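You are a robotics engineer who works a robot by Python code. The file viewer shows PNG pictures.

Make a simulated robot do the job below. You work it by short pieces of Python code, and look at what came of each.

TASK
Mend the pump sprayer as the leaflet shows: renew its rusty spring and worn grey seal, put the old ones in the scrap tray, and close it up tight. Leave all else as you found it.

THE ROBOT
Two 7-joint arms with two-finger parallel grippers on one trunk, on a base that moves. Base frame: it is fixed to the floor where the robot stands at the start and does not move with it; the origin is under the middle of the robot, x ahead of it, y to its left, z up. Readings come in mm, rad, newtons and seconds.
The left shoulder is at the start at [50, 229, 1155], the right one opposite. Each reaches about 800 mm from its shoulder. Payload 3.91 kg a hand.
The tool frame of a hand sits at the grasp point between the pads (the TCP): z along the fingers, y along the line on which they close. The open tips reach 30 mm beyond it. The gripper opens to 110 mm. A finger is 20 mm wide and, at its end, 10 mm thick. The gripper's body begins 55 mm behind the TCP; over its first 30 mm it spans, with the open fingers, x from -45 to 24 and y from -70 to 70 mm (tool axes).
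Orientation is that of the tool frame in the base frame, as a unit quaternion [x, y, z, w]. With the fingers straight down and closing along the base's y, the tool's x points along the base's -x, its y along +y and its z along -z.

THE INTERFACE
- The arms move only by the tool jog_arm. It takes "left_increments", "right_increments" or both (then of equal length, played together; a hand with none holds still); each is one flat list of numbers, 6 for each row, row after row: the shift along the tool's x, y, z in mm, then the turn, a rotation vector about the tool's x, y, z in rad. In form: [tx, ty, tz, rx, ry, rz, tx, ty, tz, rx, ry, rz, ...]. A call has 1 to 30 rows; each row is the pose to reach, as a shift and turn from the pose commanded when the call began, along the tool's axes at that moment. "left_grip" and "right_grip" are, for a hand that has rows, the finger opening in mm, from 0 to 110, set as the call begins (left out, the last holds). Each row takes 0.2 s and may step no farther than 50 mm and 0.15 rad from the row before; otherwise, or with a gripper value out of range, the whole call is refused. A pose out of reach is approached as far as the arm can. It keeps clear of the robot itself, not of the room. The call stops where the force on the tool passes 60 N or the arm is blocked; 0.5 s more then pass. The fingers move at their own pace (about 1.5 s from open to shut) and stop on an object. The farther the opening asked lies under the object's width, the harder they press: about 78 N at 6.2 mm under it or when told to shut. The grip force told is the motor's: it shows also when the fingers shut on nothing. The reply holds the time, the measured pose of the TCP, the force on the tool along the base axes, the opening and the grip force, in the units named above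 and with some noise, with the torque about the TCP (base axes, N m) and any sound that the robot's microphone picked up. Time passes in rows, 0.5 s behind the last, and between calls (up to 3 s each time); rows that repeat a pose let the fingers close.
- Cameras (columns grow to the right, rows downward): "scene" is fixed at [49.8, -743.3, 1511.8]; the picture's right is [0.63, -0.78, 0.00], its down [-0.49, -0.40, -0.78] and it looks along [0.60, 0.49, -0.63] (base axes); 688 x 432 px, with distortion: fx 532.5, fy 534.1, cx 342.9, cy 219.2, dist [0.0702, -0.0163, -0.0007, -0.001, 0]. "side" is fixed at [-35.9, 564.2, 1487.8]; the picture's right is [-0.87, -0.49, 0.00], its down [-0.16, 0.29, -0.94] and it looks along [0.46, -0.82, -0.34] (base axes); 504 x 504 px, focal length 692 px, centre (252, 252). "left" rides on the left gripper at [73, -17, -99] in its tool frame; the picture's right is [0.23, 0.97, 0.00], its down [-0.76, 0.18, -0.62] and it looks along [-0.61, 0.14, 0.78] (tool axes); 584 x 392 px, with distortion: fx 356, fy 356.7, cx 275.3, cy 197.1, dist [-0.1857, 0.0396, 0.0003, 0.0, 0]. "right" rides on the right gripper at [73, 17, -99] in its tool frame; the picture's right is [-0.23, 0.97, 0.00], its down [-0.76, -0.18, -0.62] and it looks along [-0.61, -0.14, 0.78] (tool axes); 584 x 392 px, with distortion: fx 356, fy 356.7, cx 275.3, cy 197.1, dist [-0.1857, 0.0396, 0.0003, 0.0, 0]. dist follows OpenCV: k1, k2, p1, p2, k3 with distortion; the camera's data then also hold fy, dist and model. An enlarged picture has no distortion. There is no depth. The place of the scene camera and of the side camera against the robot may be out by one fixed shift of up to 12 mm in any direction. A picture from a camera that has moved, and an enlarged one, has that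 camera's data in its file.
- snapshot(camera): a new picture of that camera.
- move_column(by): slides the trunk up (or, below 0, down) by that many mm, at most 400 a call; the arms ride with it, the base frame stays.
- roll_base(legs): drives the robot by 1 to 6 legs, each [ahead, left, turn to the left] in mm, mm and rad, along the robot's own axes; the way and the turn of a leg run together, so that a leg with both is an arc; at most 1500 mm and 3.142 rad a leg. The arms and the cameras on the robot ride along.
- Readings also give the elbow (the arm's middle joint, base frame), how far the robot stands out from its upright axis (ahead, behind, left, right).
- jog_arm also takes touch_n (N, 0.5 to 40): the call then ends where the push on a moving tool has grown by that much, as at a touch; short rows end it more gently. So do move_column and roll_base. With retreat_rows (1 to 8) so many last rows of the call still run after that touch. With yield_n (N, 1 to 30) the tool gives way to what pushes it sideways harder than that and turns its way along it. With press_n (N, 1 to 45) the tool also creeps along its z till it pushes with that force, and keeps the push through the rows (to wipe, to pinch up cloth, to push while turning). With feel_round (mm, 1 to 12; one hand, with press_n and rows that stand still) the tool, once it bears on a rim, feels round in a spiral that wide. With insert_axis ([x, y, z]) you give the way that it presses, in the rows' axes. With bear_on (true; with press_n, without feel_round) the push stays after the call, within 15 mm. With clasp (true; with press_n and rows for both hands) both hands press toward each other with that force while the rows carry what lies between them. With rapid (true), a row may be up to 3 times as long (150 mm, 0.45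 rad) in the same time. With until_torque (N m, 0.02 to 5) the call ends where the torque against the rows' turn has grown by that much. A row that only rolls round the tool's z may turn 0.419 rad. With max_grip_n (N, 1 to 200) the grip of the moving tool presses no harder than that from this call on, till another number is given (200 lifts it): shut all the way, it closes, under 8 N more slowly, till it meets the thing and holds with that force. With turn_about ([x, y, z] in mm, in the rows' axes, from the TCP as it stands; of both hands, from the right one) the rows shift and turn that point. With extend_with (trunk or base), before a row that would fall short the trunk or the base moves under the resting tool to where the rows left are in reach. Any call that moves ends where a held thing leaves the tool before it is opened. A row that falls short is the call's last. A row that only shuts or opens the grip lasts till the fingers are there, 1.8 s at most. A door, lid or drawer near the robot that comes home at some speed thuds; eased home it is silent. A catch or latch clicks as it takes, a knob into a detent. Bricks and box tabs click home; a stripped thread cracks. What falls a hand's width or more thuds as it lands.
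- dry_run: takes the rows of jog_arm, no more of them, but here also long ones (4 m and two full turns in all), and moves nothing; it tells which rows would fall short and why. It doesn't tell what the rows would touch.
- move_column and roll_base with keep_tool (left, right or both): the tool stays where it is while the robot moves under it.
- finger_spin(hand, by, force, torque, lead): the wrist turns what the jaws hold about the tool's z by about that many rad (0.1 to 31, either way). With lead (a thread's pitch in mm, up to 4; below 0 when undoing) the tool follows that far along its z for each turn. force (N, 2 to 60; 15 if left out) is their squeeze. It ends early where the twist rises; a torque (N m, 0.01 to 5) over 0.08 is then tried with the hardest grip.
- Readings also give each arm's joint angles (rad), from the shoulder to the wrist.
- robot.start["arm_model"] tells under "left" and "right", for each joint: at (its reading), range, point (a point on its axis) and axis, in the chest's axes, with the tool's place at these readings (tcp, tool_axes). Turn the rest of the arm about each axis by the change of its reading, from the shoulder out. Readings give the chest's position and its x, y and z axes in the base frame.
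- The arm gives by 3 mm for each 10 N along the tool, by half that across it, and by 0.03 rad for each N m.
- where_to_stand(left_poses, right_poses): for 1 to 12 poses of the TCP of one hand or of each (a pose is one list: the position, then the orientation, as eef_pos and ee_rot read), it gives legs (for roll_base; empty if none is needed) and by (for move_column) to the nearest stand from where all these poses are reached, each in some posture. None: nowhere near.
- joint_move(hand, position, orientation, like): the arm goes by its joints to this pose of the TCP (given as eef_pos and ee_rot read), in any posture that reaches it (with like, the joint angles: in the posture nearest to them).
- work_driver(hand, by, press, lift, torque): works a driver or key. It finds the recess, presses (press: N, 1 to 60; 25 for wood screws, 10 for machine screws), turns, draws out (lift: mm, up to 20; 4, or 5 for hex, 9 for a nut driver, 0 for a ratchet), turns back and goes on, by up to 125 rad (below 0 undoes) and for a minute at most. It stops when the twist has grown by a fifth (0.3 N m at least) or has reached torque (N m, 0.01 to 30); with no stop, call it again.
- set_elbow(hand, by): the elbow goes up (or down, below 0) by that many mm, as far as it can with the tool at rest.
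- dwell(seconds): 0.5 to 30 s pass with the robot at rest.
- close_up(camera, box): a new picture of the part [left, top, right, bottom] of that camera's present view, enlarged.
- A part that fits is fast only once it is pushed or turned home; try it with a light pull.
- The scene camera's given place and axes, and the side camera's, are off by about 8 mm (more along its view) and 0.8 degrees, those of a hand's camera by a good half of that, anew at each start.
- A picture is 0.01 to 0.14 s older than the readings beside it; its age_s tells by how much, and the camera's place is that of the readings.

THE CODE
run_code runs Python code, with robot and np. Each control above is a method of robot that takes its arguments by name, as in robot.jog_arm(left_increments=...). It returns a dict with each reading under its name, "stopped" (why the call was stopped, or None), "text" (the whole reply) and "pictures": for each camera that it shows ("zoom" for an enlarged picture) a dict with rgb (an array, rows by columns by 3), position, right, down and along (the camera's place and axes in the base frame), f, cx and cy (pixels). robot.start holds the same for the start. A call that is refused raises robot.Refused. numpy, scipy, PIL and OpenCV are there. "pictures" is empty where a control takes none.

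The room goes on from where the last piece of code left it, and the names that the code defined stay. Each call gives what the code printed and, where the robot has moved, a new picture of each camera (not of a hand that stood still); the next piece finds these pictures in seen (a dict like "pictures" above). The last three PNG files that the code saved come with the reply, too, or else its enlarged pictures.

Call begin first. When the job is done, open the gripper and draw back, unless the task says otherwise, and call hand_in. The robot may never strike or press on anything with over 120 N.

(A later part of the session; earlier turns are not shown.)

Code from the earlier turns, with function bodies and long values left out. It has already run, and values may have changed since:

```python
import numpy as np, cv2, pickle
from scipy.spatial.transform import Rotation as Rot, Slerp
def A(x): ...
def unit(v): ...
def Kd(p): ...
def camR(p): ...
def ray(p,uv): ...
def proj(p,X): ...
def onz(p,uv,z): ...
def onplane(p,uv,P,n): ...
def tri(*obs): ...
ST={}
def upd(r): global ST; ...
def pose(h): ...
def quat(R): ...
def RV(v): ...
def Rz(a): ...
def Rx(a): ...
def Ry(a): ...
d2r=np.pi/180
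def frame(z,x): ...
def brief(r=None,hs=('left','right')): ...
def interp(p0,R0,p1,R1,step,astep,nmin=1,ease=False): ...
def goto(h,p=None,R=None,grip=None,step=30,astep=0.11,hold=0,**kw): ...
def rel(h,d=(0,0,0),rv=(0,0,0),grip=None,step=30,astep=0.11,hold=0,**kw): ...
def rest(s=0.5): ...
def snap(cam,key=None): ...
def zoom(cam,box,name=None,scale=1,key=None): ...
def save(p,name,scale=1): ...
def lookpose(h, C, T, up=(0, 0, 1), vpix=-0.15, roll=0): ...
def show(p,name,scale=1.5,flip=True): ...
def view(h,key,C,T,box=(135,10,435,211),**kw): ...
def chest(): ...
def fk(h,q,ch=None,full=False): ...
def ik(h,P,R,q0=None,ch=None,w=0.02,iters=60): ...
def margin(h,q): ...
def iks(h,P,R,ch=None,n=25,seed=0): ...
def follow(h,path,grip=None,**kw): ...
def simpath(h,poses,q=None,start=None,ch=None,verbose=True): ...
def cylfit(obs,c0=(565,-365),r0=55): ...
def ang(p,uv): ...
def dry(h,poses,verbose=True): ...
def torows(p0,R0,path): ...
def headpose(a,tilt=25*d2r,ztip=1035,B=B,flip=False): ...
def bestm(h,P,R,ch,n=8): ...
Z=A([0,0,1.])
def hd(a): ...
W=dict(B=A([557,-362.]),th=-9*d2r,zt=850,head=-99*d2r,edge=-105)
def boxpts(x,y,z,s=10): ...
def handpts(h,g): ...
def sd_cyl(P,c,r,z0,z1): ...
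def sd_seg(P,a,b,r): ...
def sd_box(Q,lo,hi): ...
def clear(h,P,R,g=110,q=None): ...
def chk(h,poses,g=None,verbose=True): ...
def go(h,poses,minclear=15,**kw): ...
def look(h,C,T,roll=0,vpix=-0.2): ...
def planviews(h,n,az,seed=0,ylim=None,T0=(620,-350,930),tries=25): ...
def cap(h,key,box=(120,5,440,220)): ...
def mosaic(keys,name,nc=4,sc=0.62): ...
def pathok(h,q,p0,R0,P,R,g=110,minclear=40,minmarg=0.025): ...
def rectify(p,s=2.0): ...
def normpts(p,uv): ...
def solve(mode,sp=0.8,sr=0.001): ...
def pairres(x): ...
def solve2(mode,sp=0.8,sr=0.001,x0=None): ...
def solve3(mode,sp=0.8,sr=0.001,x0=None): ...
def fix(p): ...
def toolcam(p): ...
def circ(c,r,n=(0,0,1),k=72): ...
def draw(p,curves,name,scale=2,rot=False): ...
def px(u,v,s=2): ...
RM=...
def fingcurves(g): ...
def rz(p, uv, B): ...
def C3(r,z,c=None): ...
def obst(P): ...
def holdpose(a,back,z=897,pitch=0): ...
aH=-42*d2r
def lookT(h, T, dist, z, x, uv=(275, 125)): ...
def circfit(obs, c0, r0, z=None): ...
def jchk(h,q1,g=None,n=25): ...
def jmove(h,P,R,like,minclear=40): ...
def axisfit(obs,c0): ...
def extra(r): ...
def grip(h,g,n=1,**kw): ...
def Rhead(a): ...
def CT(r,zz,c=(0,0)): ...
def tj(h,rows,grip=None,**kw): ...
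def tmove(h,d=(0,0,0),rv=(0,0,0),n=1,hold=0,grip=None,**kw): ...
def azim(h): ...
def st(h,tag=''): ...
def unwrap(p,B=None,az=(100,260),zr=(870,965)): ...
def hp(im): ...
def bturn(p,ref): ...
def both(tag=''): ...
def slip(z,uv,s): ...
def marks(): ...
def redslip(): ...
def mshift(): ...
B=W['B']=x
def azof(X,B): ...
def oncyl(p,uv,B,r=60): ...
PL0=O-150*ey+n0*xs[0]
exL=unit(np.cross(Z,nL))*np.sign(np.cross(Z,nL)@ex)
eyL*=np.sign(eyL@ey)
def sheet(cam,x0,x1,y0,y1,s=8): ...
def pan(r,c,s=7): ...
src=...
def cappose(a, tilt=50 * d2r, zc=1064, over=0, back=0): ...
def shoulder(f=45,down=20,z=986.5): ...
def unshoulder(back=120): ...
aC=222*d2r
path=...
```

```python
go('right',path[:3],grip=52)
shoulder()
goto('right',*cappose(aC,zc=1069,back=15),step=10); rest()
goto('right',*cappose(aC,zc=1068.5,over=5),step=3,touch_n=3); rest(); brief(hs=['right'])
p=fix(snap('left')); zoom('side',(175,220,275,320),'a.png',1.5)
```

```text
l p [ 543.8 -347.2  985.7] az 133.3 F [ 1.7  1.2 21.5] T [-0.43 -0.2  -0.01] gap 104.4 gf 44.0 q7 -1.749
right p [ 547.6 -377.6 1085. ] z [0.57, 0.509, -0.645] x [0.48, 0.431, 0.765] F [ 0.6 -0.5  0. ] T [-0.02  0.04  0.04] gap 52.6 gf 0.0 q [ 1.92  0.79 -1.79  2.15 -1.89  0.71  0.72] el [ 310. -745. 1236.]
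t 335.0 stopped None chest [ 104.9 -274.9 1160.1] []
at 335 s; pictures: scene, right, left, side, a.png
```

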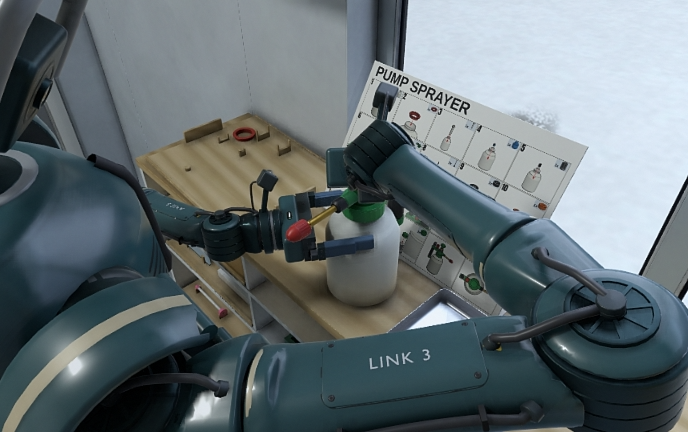

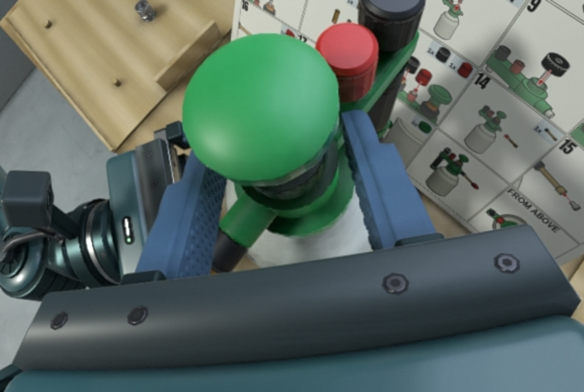

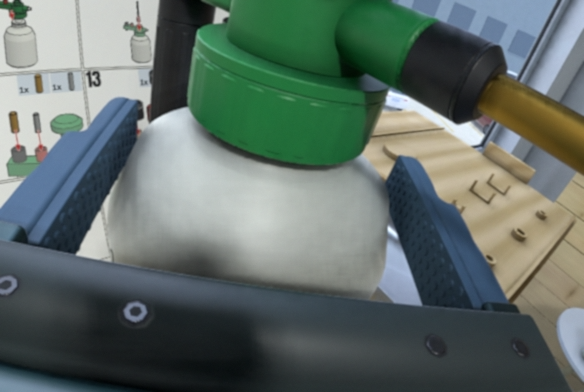

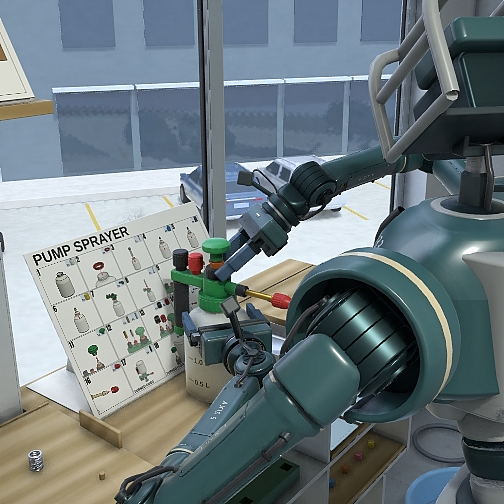

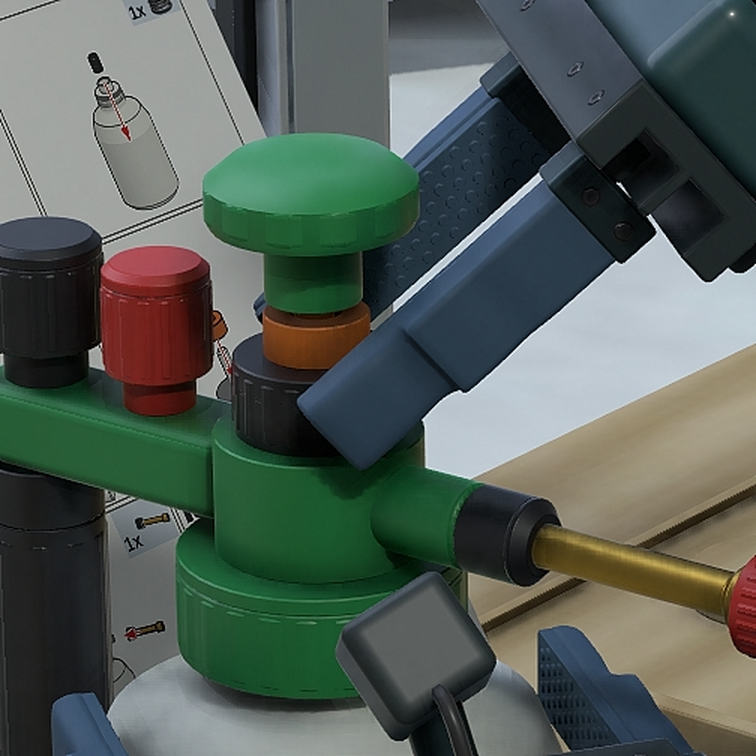

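```python
src=r'''
def swing(h,ang,c=None,dz=0,n=None,hold=0,**kw):
    P,R=pose(h); c=A([*(W['B'] if c is None else c)[:2],P[2]]); n=n or max(1,int(np.ceil(abs(ang)/0.1)))
    path=[(c+Rz(ang*i/n)@(P-c)+Z*dz*i/n,Rz(ang*i/n)@R) for i in range(1,n+1)]
    return follow(h,path+[path[-1]]*hold,**kw)
def tz(h,c=None):
    # torque about the upright axis through c
    P,R=pose(h); c=A([*(W['B'] if c is None else c)[:2],P[2]])
    return A(ST[h+'_wrist_torque'])[2]+np.cross((P-c)/1000,A(ST[h+'_force']))[2]
'''
open('h18.py','w').write(src); exec(src)
grip('right',0,n=7,max_grip_n=20); grip('right',0,n=3,max_grip_n=200); rest(); both()
ims=[zoom('side',(195,250,245,300))['rgb']]
for i in range(10):
    swing('right',0.03,n=2,hold=2); both('tz %.2f'%tz('right'))
    if abs(tz('right'))>1.5: break
ims.append(zoom('side',(195,250,245,300))['rgb']); save(np.hstack(ims),'a.png',1.2)
```

```text
r p [ 547.6 -377.5 1085.2] az 42.2 F [-0.8 -0.3  1. ] T [0.01 0.02 0.  ] gap 36.2 gf 75.4 q7 0.723
      left F [ 0.4  0.7 21.6] T [-0.46 -0.18  0.04] 104.4 44.0 [ 543.6 -347.4  985.7]
tz -0.25 r p [ 547.9 -377.8 1085.2] az 43.4 F [-1.9  0.  -0.3] T [ 0.01  0.1  -0.22] gap 36.2 gf 75.6 q7 0.677
      left F [ 0.7  0.3 21. ] T [-0.46 -0.19  0.06] 104.4 44.0 [ 543.7 -347.4  985.7]
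tz -0.31 r p [ 548.9 -378.5 1086.4] az 45.1 F [-0.2  1.   3.2] T [-0.02  0.09 -0.29] gap 36.2 gf 75.7 q7 0.606
      left F [ 1.3 -0.6 22.5] T [-0.58 -0.22  0.09] 104.4 43.7 [ 543.6 -347.5  985.8]
tz -0.32 r p [ 549.3 -378.8 1086.4] az 46.5 F [-1.3  0.7  1. ] T [-0.02  0.09 -0.29] gap 36.2 gf 76.0 q7 0.546
      left F [ 0.  -0.7 22.9] T [-0.57 -0.18  0.09] 104.4 44.5 [ 543.6 -347.5  985.8]
tz -0.25 r p [ 549.3 -378.2 1085.5] az 48.5 F [-1.1  0.6  0.6] T [ 0.02  0.1  -0.23] gap 36.2 gf 75.4 q7 0.459
      left F [ 0.  -0.8 23.4] T [-0.53 -0.2   0.16] 104.4 43.6 [ 543.7 -347.5  985.8]
tz -0.24 r p [ 549.5 -378.7 1085.4] az 49.9 F [0.7 2.  0.1] T [ 0.01  0.03 -0.23] gap 36.2 gf 75.7 q7 0.394
      left F [-0.8 -1.  22.3] T [-0.49 -0.23  0.19] 104.3 43.7 [ 543.6 -347.6  985.8]
tz -0.22 r p [ 549.1 -379.7 1084.6] az 52.0 F [-0.6  0.4 -0.6] T [ 0.    0.02 -0.21] gap 36.2 gf 75.9 q7 0.3
      left F [-0.2 -0.8 22.9] T [-0.56 -0.2   0.21] 104.3 44.2 [ 543.7 -347.6  985.8]
tz -0.21 r p [ 549.5 -380.  1084.6] az 53.5 F [-1.6  0.6  0. ] T [ 0.04  0.04 -0.18] gap 36.2 gf 75.3 q7 0.23
      left F [ 0.7 -0.5 22.8] T [-0.57 -0.18  0.2 ] 104.3 43.6 [ 543.7 -347.6  985.8]
tz -0.20 r p [ 551.1 -379.9 1086. ] az 55.7 F [-1.9  0.4 -0.1] T [ 0.01  0.08 -0.17] gap 36.2 gf 75.3 q7 0.134
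      left F [ 0.8 -1.6 23. ] T [-0.55 -0.17  0.16] 104.3 44.1 [ 543.7 -347.6  985.8]
tz -0.19 r p [ 551.5 -380.2 1086. ] az 57.0 F [-2.   0.2  0.8] T [ 0.03  0.04 -0.16] gap 36.2 gf 75.2 q7 0.07
      left F [ 0.  -0.2 21.9] T [-0.52 -0.21  0.17] 104.3 43.8 [ 543.7 -347.6  985.8]
tz -0.15 r p [ 551.8 -381.2 1085.8] az 59.1 F [-0.8 -0.6  0.7] T [-0.02  0.04 -0.14] gap 36.2 gf 75.4 q7 -0.012
      left F [ 0.2 -0.6 22. ] T [-0.54 -0.19  0.18] 104.3 44.0 [ 543.7 -347.5  985.8]
at 348 s; pictures: scene, right, side, a.png
```

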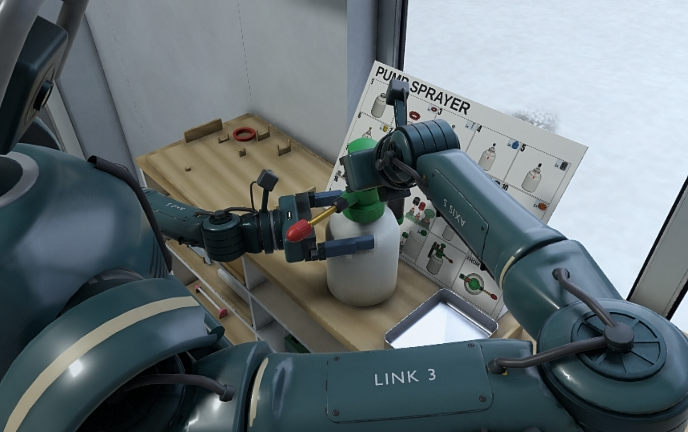

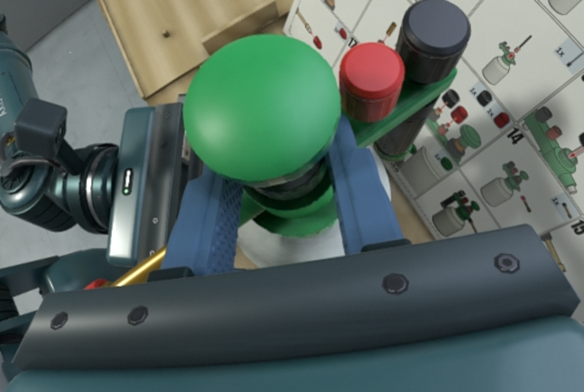

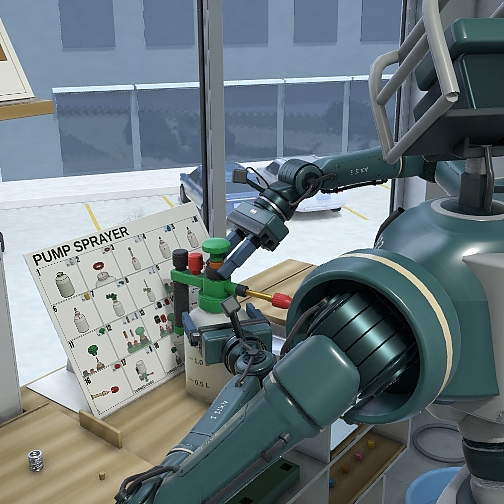

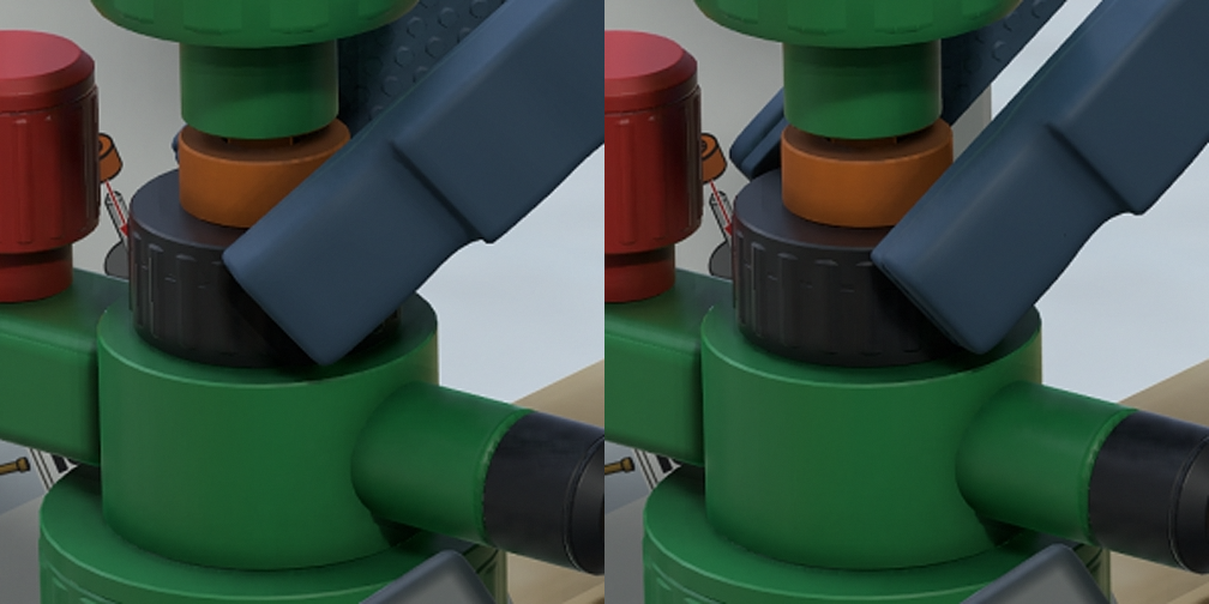

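```python
TURN=59.1-42.2
a0=azim('right')
for i in range(4):
    swing('right',5.5*d2r,n=2,hold=2); st('right','tz %.2f'%tz('right'))
TURN+=azim('right')-a0; print(TURN); brief(hs=['right'])
grip('right',43,n=3)
W['skip']=('knob','lance')
chk('right',[cappose(a*d2r,zc=1068.5,over=5) for a in(240,220,200,180,160)],g=43)
dry('right',[cappose(a*d2r,zc=1068.5,over=5) for a in(240,220,200,180)])
```

```text
tz -0.06 r p [ 554.3 -381.7 1084.7] az 64.5 F [ 0.1 -1.2  0.7] T [-0.02  0.   -0.07] gap 36.2 gf 75.9 q7 -0.23
tz -0.05 r p [ 554.9 -382.4 1085.3] az 70.1 F [ 2.3 -0.3  0. ] T [-0.15 -0.08 -0.09] gap 36.2 gf 75.7 q7 -0.419
tz -0.04 r p [ 556.4 -383.1 1084.9] az 75.6 F [ 2.5 -1.1  0.2] T [-0.22 -0.09 -0.09] gap 36.2 gf 75.6 q7 -0.579
tz -0.02 r p [ 557.5 -383.2 1086.1] az 80.7 F [1.5 0.4 0.7] T [-0.06 -0.1  -0.05] gap 36.2 gf 75.8 q7 -0.714
38.55356821195751
right p [ 557.5 -383.2 1086.1] z [0.123, 0.761, -0.637] x [0.103, 0.629, 0.771] F [1.5 0.4 0.7] T [-0.06 -0.1  -0.05] gap 36.2 gf 75.8 q [ 1.65  0.76 -1.53  1.77 -0.96  0.93 -0.71] el [ 326. -740. 1178.]
t 351.5 stopped None chest [ 104.1 -273.6 1158.8] ["right joints allow a turn about the tool's z of: [4.538, -2.443]"]
  chk [ 552. -381. 1085.] clear 1 fing/handle ikerr 0 [ 1.85  0.82 -1.75  2.01 -1.35  0.64 -0.05]
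  chk [ 547. -377. 1085.] clear 3 fing/handle ikerr 0 [ 1.99  0.76 -1.88  2.17 -1.93  0.68  0.83]
  chk [ 544. -371. 1085.] clear 10 fing/handle ikerr 0 [ 1.99  0.62 -1.83  2.24 -2.18  1.03  1.39]
  chk [ 543. -365. 1085.] clear 13 fing/handle ikerr 0 [ 2.    0.42 -1.81  2.19 -2.17  1.38  1.75]
  chk [ 544. -358. 1085.] clear 13 fing/handle ikerr 0 [ 2.    0.22 -1.79  2.05 -2.04  1.65  2.02]
dry: every row is in reach
at 353 s; pictures: scene, right, side
```

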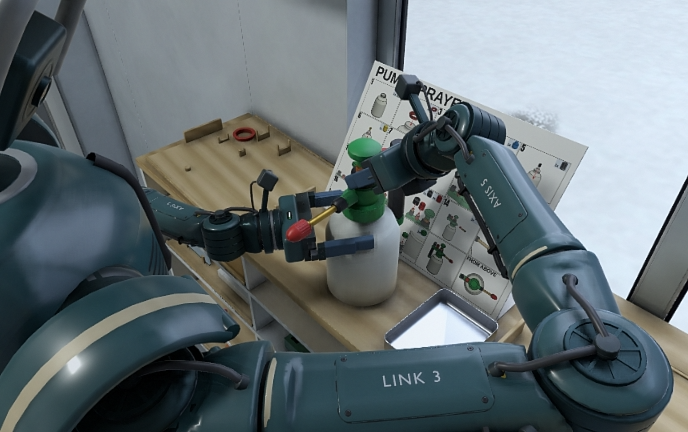

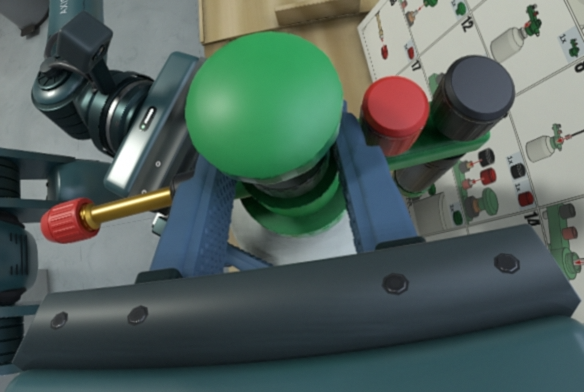

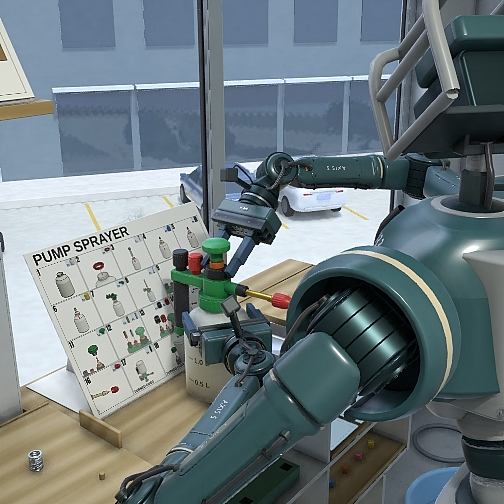

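```python
def arc(a0,a1,zc,hold=1,dz=0,**kw):
    n=int(np.ceil(abs(a1-a0)/6.5)); path=[cappose((a0+(a1-a0)*i/n)*d2r,zc=zc+dz*i/n,over=5) for i in range(1,n+1)]
    return follow('right',path+[path[-1]]*hold,**kw)
def wmove(h,d,n=2,hold=2,**kw):
    R=pose(h)[1]; return tmove(h,R.T@A(d),n=n,hold=hold,**kw)
zc=1068.5; aend=260
for k in range(8):
    arc(aend,200,zc); grip('right',0,n=5,max_grip_n=35)
    a0=azim('right'); arc(200,258,zc,dz=0.4); aend=258; TURN+=azim('right')-a0; f0=ST['right_force'][2]; t0=tz('right')
    wmove('right',(0,0,3),hold=3); f1=ST['right_force'][2]
    print('turn %.0f tz %.2f Fz %.1f pull %.1f'%(TURN,t0,f0,f1),ST['right_eef_pos'],ST['right_finger_gap'])
    if f1>-2.5: break
    wmove('right',(0,0,-3),hold=1); grip('right',44,n=2); zc+=0.3
zoom('side',(185,235,255,305),'a.png',1.5)
```

```text
turn 97 tz -0.02 Fz 0.0 pull -5.7 [558.4, -382.9, 1083.6] 36.4
turn 155 tz -0.03 Fz 0.9 pull -4.8 [558.4, -382.5, 1085.1] 36.2
turn 213 tz -0.02 Fz 2.8 pull 1.0 [559.1, -382.4, 1087.9] 36.5
at 378 s; pictures: scene, right, side, a.png
```

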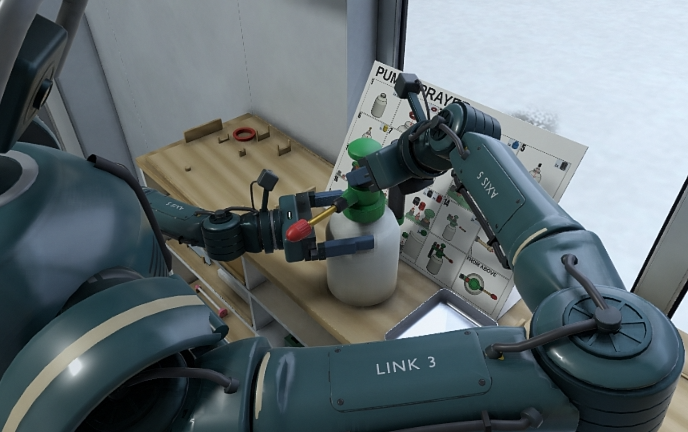

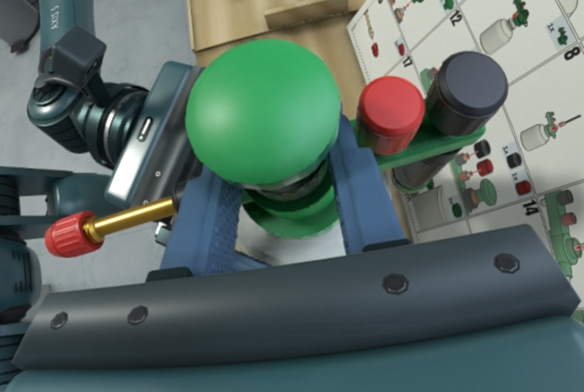

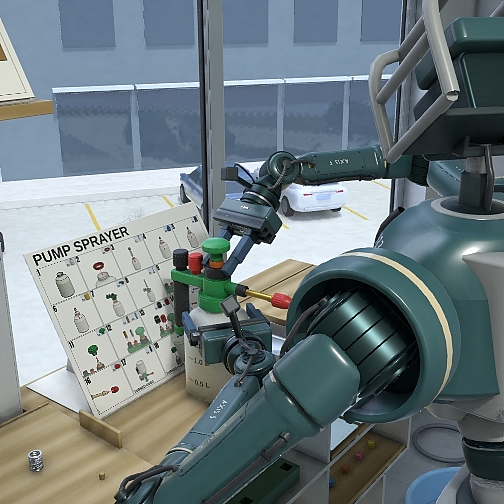

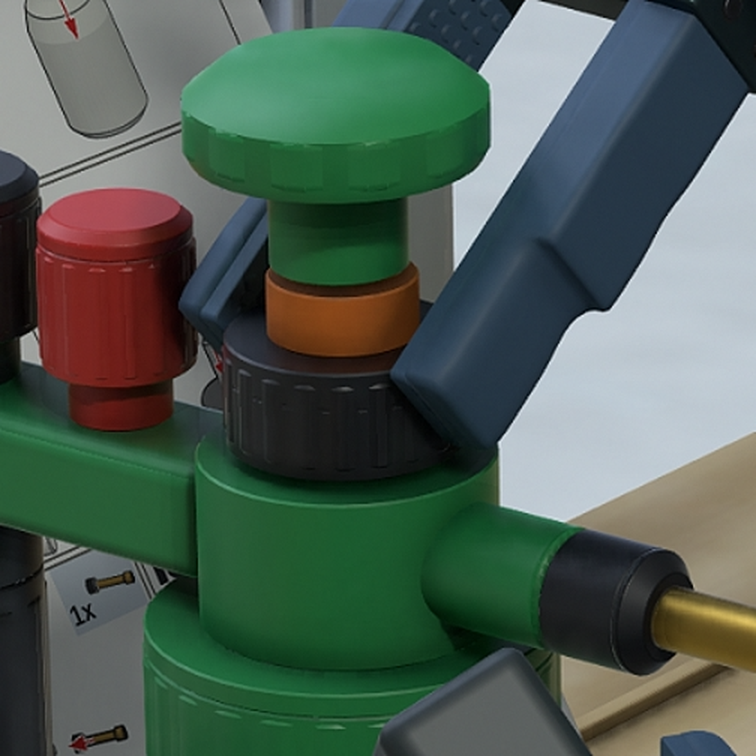

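```python
for i in range(3):
    wmove('right',(0,0,2),hold=3); st('right')
    if ST['right_force'][2]<-6: break
zoom('side',(185,235,255,305),'a.png',1.5)
```

```text
r p [ 559.2 -382.3 1088. ] az 77.7 F [-1.1 -0.3 -6.3] T [-0.03  0.05  0.  ] gap 36.5 gf 29.3 q7 -0.712
at 379 s; pictures: scene, side, a.png
```

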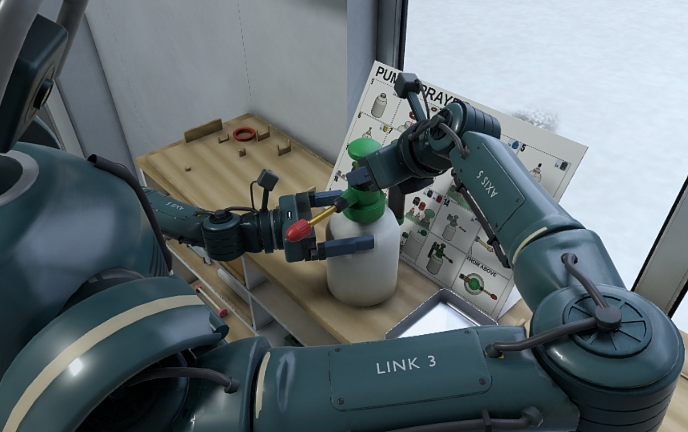

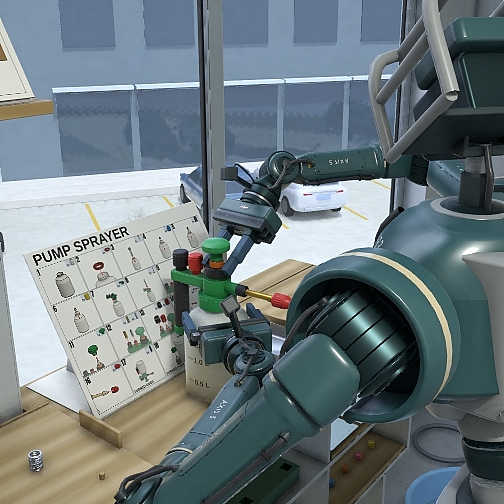

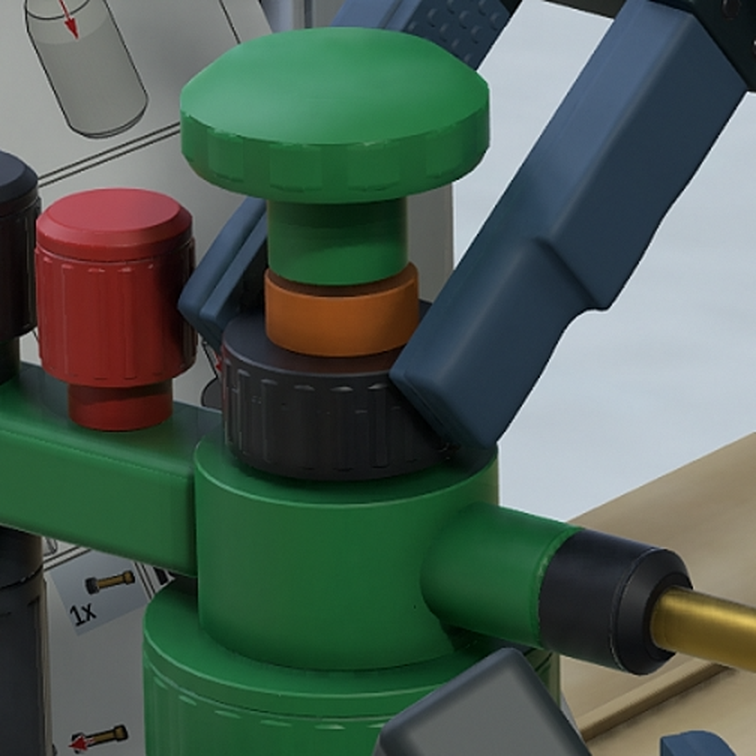

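```python
wmove('right',(0,0,-3),hold=1); grip('right',44,n=2)
free=False
for k in range(8):
    arc(aend,200,zc); grip('right',0,n=5,max_grip_n=35)
    a0=azim('right'); arc(200,258,zc,dz=0.4); aend=258; TURN+=azim('right')-a0; f0=ST['right_force'][2]; t0=tz('right'); z0=ST['right_eef_pos'][2]
    tot=0
    for j in range(4):
        wmove('right',(0,0,2),n=1,hold=3); tot+=2
        if ST['right_force'][2]<-4.5: break
    f1=ST['right_force'][2]
    print('turn %.0f tz %.2f Fz %.1f pull %.1f rise %.1f'%(TURN,t0,f0,f1,ST['right_eef_pos'][2]-z0),ST['right_eef_pos'],ST['right_finger_gap'])
    if f1>-4.5: free=True; break
    wmove('right',(0,0,-tot),hold=1); grip('right',44,n=2); zc+=0.3
zoom('side',(185,235,255,305),'a.png',1.5)
```

```text
turn 271 tz -0.03 Fz -2.0 pull -5.1 rise 0.1 [559.0, -382.5, 1085.8] 36.6
turn 329 tz 0.01 Fz 2.3 pull -5.1 rise 0.1 [556.2, -384.3, 1087.0] 36.8
turn 387 tz -0.07 Fz -1.6 pull -4.8 rise 0.0 [558.3, -383.1, 1085.4] 36.8
turn 445 tz -0.03 Fz 5.1 pull -7.0 rise 0.3 [558.6, -382.2, 1088.8] 37.0
turn 503 tz 0.03 Fz -0.3 pull -11.0 rise 0.1 [557.4, -380.7, 1086.0] 37.1
turn 561 tz -0.02 Fz 6.1 pull -7.3 rise 0.4 [557.9, -385.9, 1089.2] 37.2
turn 620 tz -0.06 Fz -3.8 pull -7.5 rise 0.0 [558.8, -380.6, 1085.4] 37.1
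turn 678 tz -0.01 Fz 6.0 pull -6.0 rise 0.2 [558.4, -384.1, 1089.8] 37.0
at 460 s; pictures: scene, right, side, a.png
```

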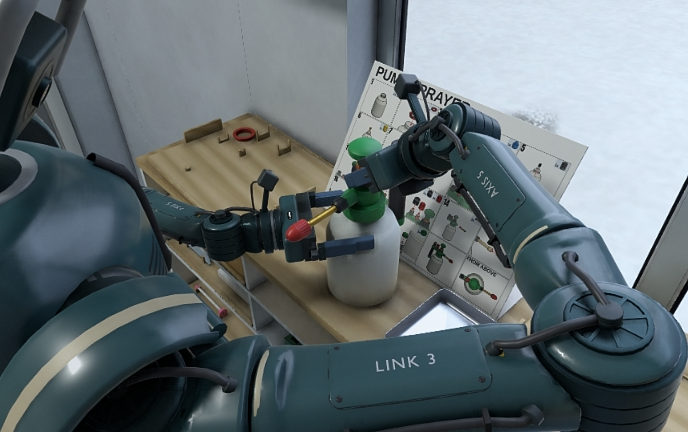

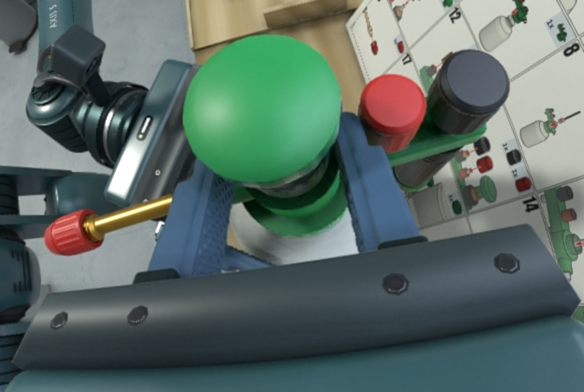

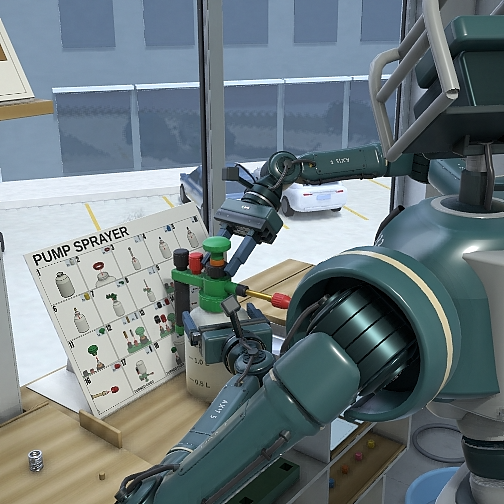

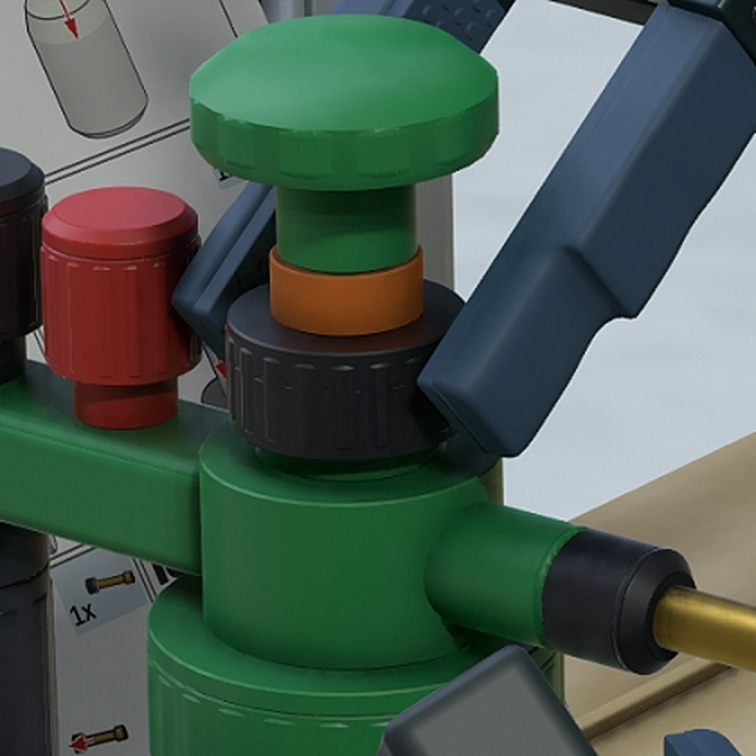

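```python
src=r'''
CMD={'left':None,'right':None}
def base(h): return CMD[h] if CMD[h] is not None else pose(h)
def tj(h,rows,grip=None,quiet=False,**kw):
    p0,R0=base(h)
    a={h+'_increments':[float(x) for r in rows for x in r]}
    if grip is not None: a[h+'_grip']=grip
    r=upd(robot.jog_arm(**a,**kw)); ex=extra(r)
    if (r['stopped'] or ex) and not quiet: print('  !',h,[l[:230] for l in ex] or r['stopped'])
    if r['stopped'] or any('out of reach' in l for l in ex) or any(k in kw for k in('press_n','yield_n','turn_about','extend_with')): CMD[h]=None
    else:
        v=A(rows[-1]); CMD[h]=(p0+R0@v[:3],R0@RV(v[3:]))
    return r
def bad(r): return bool(r['stopped']) or any('out of reach' in l for l in extra(r))
def follow(h,path,grip=None,**kw):
    r=None
    for i in range(0,len(path),30):
        p0,R0=base(h)
        r=tj(h,A(torows(p0,R0,path[i:i+30])).reshape(-1,6),grip if i==0 else None,**kw)
        if bad(r): break
    return r
def goto(h,p=None,R=None,grip=None,step=30,astep=0.11,hold=0,**kw):
    p0,R0=base(h); p=p0 if p is None else A(p); R=R0 if R is None else R
    path=interp(p0,R0,p,R,step,astep); return follow(h,path+[path[-1]]*hold,grip,**kw)
def grip(h,g,n=1,**kw): return tj(h,[[0.]*6]*n,g,**kw)
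def fused(h):
    P,R=pose(h); p=robot.snapshot(camera=h)['pictures'][h]
    Rc=camR(p)@RM[h].T; R=Rot.from_matrix([R,Rc]).mean().as_matrix()
    return (P+A(p['position'])-R@A([73,17 if h=='right' else -17,-99]))/2,R
def sync(h,gain=1.0):
    # only in free air
    rest(0.5); P,R=fused(h); p0,R0=base(h)
    CMD[h]=(p0+gain*(P-p0),RV(gain*Rot.from_matrix(R@R0.T).as_rotvec())@R0); return P-p0
def settle(h,P,R,n=2,**kw):
    goto(h,P,R,**kw)
    for i in range(n):
        e=sync(h,1.0 if i==0 else 0.5); goto(h,P,R)
    return e
def wmove(h,d,n=2,hold=2,**kw):
    R=base(h)[1]; return tmove(h,R.T@A(d),n=n,hold=hold,**kw)
def swing(h,ang,c=None,dz=0,n=None,hold=0,**kw):
    P,R=base(h); c=A([*(W['B'] if c is None else c)[:2],P[2]]); n=n or max(1,int(np.ceil(abs(ang)/0.1)))
    path=[(c+Rz(ang*i/n)@(P-c)+Z*dz*i/n,Rz(ang*i/n)@R) for i in range(1,n+1)]
    return follow(h,path+[path[-1]]*hold,**kw)
def go(h,poses,minclear=15,**kw):
    c=chk(h,poses,kw.get('grip'),verbose=False)
    if c<minclear: chk(h,poses,kw.get('grip')); raise RuntimeError('too close')
    if not dry(h,poses,False): raise RuntimeError('not in reach')
    for P,R in poses:
        if bad(goto(h,P,R,**kw)): raise RuntimeError('stopped')
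def jmove(h,P,R,like,minclear=40):
    q,e,ea,pts=ik(h,P,R,like); print('  q',q,'err %.1f'%e,'el',pts[3].round())
    if e>1 or jchk(h,q)<minclear: raise RuntimeError('jmove unsafe')
    r=upd(robot.joint_move(hand=h,position=[float(x) for x in P],orientation=quat(R),like=[float(x) for x in q])); CMD[h]=None; print('  ',r['stopped'],extra(r)); return r
'''
open('h19.py','w').write(src); exec(src)
wmove('right',(0,0,-1.5),hold=1); grip('right',46,n=2); print(sync('right'))
zc=1072
arc(258,230,zc); print(sync('right')); arc(230,200,zc); print(sync('right',.5))
p=fix(snap('left')); x,e=axisfit([(p,(188.5,85),33),(p,(377,125),33)],B); print(x,e,B)
free=False; aend=200
def pulltest():
    z0=ST['right_eef_pos'][2]; tot=0
    for j in range(4):
        wmove('right',(0,0,2),n=1,hold=3); tot+=2
        if ST['right_force'][2]<-4.5: break
    return ST['right_force'][2],tot,ST['right_eef_pos'][2]-z0
for k in range(7):
    arc(aend+0.1,200,zc); grip('right',0,n=5,max_grip_n=35)
    a0=azim('right'); arc(200,258,zc,dz=0.5); aend=258; TURN+=azim('right')-a0; f0=ST['right_force'][2]; t0=tz('right')
    f1,tot,rise=pulltest()
    print('turn %.0f tz %.2f Fz %.1f pull %.1f rise %.1f'%(TURN,t0,f0,f1,rise),ST['right_eef_pos'],ST['right_finger_gap'],ST['right_force'])
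    if f1>-4.5: free=True; break
    wmove('right',(0,0,-tot),hold=1); grip('right',44,n=2); zc+=0.45
zoom('side',(185,235,255,305),'a.png',1.5)
```

```text
[1.91 0.12 2.18]
[ 0.8  -0.22 -0.99]
[ 0.27  0.25 -0.67]
[ 560.19 -363.71] [-0. -0.] [ 561.83 -364.56]
turn 736 tz -0.07 Fz -0.8 pull -5.7 rise 0.1 [557.6, -384.4, 1089.0] 37.0 [2.2, -1.1, -5.7]
turn 794 tz -0.02 Fz 0.2 pull -12.4 rise 0.2 [557.7, -383.1, 1089.0] 36.9 [-0.9, -1.8, -12.4]
turn 852 tz -0.03 Fz 1.4 pull -5.4 rise 0.2 [558.6, -383.7, 1088.9] 36.7 [-1.4, -2.6, -5.4]
turn 910 tz -0.02 Fz 0.7 pull -7.0 rise 0.1 [558.1, -382.7, 1089.3] 37.0 [1.2, -1.8, -7.0]
turn 968 tz -0.06 Fz -0.4 pull -12.4 rise 0.2 [558.3, -382.2, 1090.3] 36.3 [1.6, 0.8, -12.4]
turn 1026 tz -0.06 Fz 3.1 pull -9.3 rise 0.1 [557.3, -383.9, 1090.8] 36.2 [1.8, -0.3, -9.3]
turn 1085 tz 0.01 Fz 2.8 pull -0.3 rise 6.8 [557.3, -383.2, 1098.0] 36.1 [0.2, -0.8, -0.3]
at 532 s; pictures: scene, right, side, a.png
```

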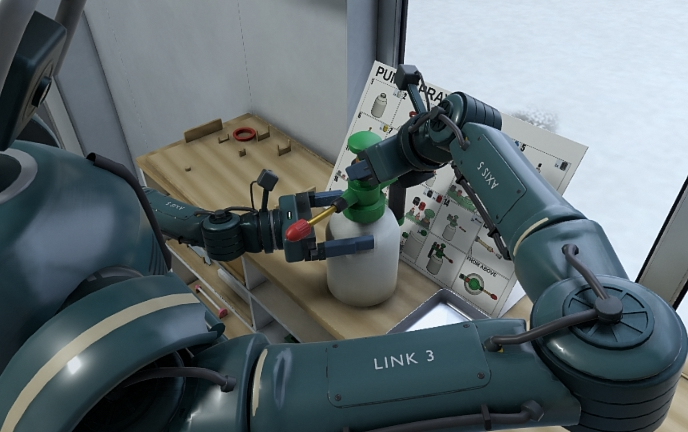

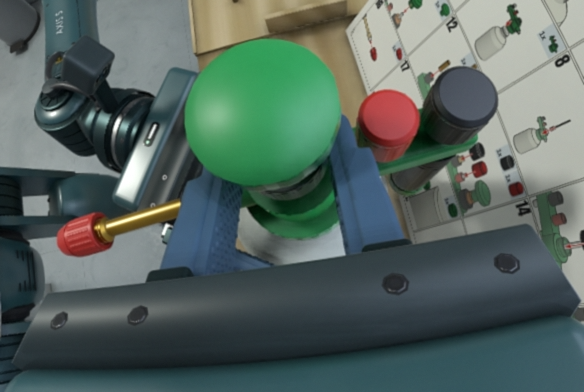

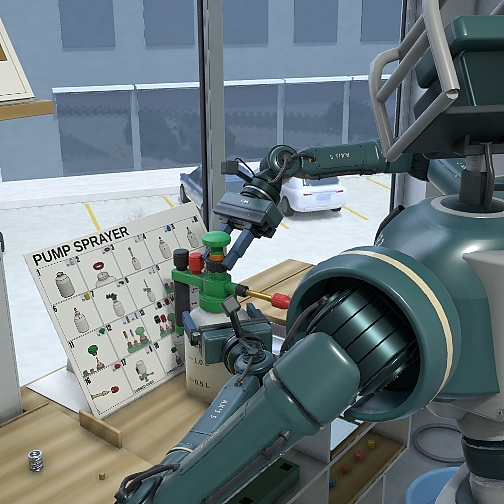

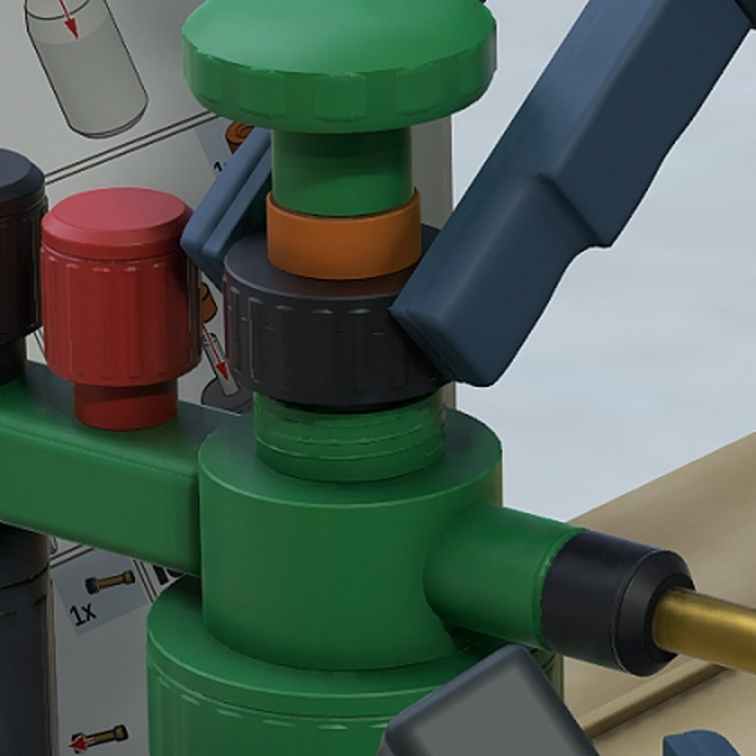

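```python
grip('right',0,n=3,max_grip_n=60)
CAPFREE=base('right'); print(CAPFREE[0],zc)
P,R=base('right'); dry('right',[(P+Z*125,R)])
goto('right',P+Z*120,R,step=4,touch_n=4); rest(1); brief(hs=['right'])
s=fix(zoom('side',(150,150,290,320),'a.png',2,key='rod1'))
```

```text
[ 557.85 -383.29 1099.27] 1074.7000000000003
dry: every row is in reach
right p [ 558.6 -382.9 1217.5] z [0.159, 0.748, -0.644] x [0.132, 0.63, 0.765] F [ 0.4  0.1 -0.8] T [-0.02 -0.03  0.  ] gap 35.8 gf 60.1 q [ 2.01  0.71 -1.61  1.64 -0.74  1.05 -0.62] el [ 320. -726. 1266.]
t 540.4 stopped None chest [ 104.2 -273.5 1163.5] []
at 540 s; pictures: scene, right, side, a.png
```

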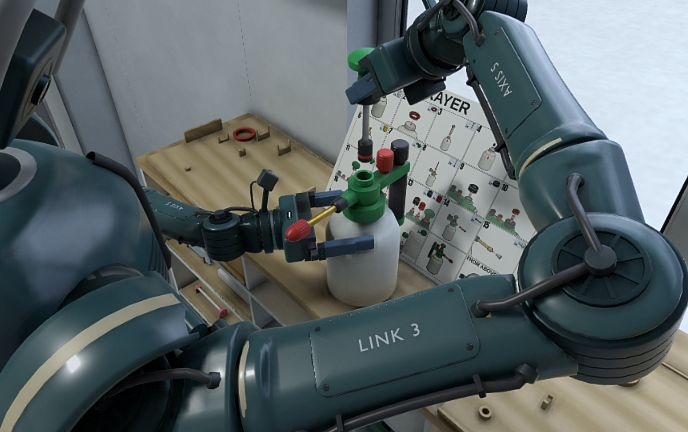

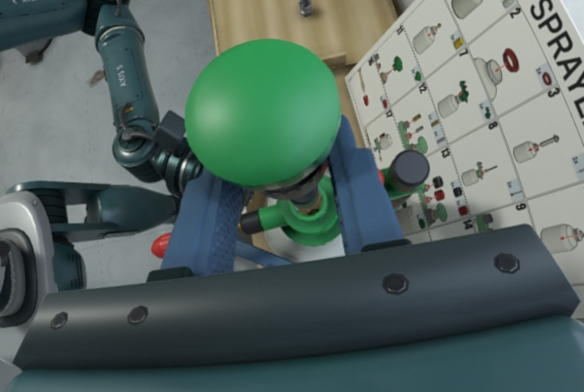

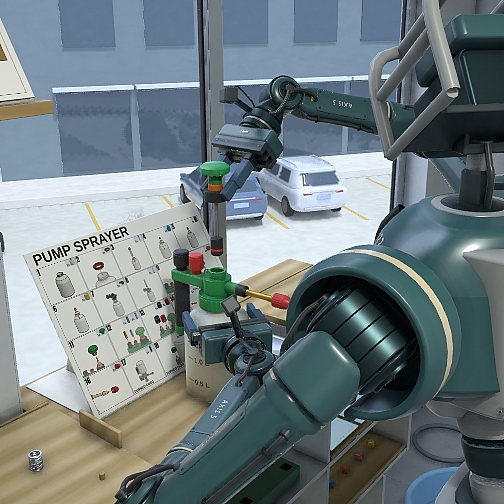

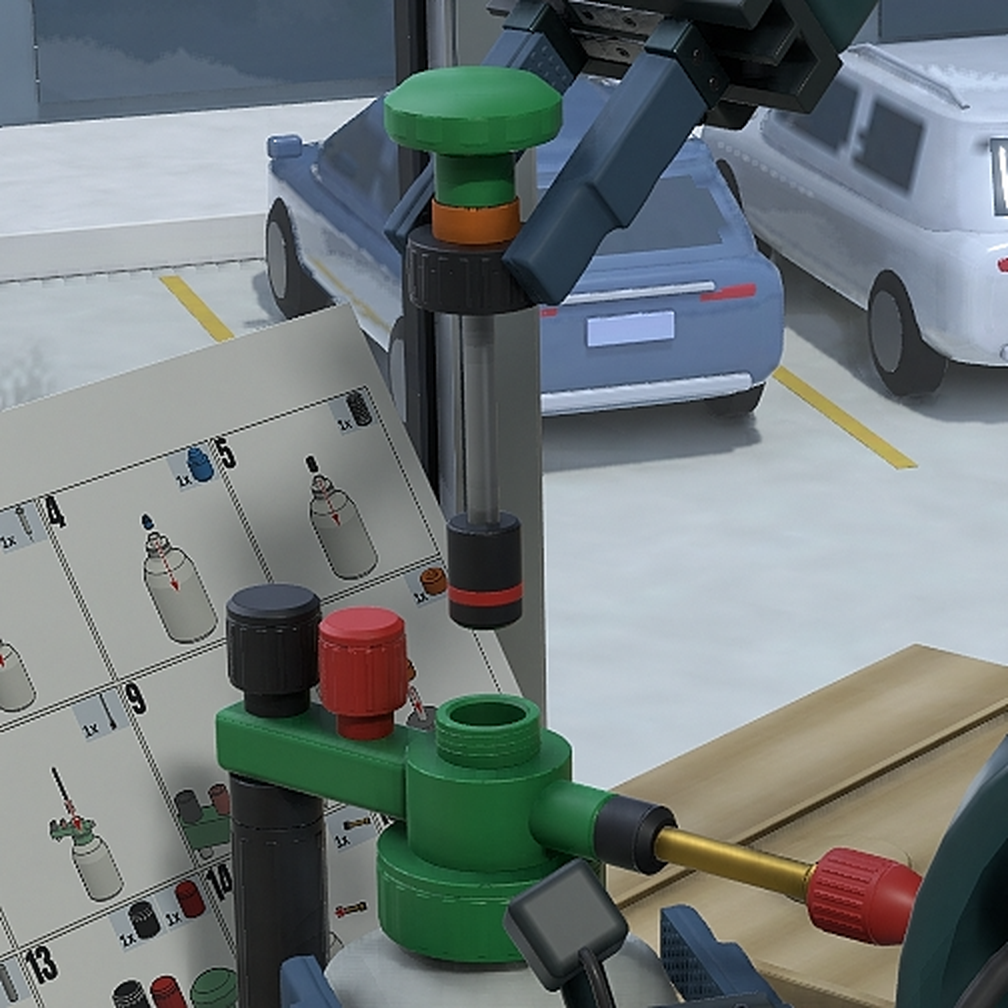

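```python
P,R=base('right')
sc=fix(zoom('scene',(335,35,395,195),key='rod2'))
p1=(A([560,-600,1200]),R); p2=(A([560,-760,1130]),Rz(0.15)@R)
W['skip']=()
go('right',[p1,p2],step=20); rest(1); brief(hs=['right'])
a=fix(snap('right','RB1')); save(a,'a.png',2)
b=fix(zoom('side',(255,255,425,360),'b.png',2.2,key='RBs'))
```

```text
right p [ 558.6 -761.4 1128.5] z [0.046, 0.766, -0.641] x [0.041, 0.639, 0.768] F [ 0.4  0.  -1.3] T [-0.01  0.    0.01] gap 35.8 gf 59.9 q [ 1.75  0.9  -1.59  0.63 -0.72  1.96 -1.68] el [ 290. -763. 1200.]
t 546.3 stopped None chest [ 104.2 -273.6 1163.8] []
at 546 s; pictures: scene, right, side, a.png, b.png
```

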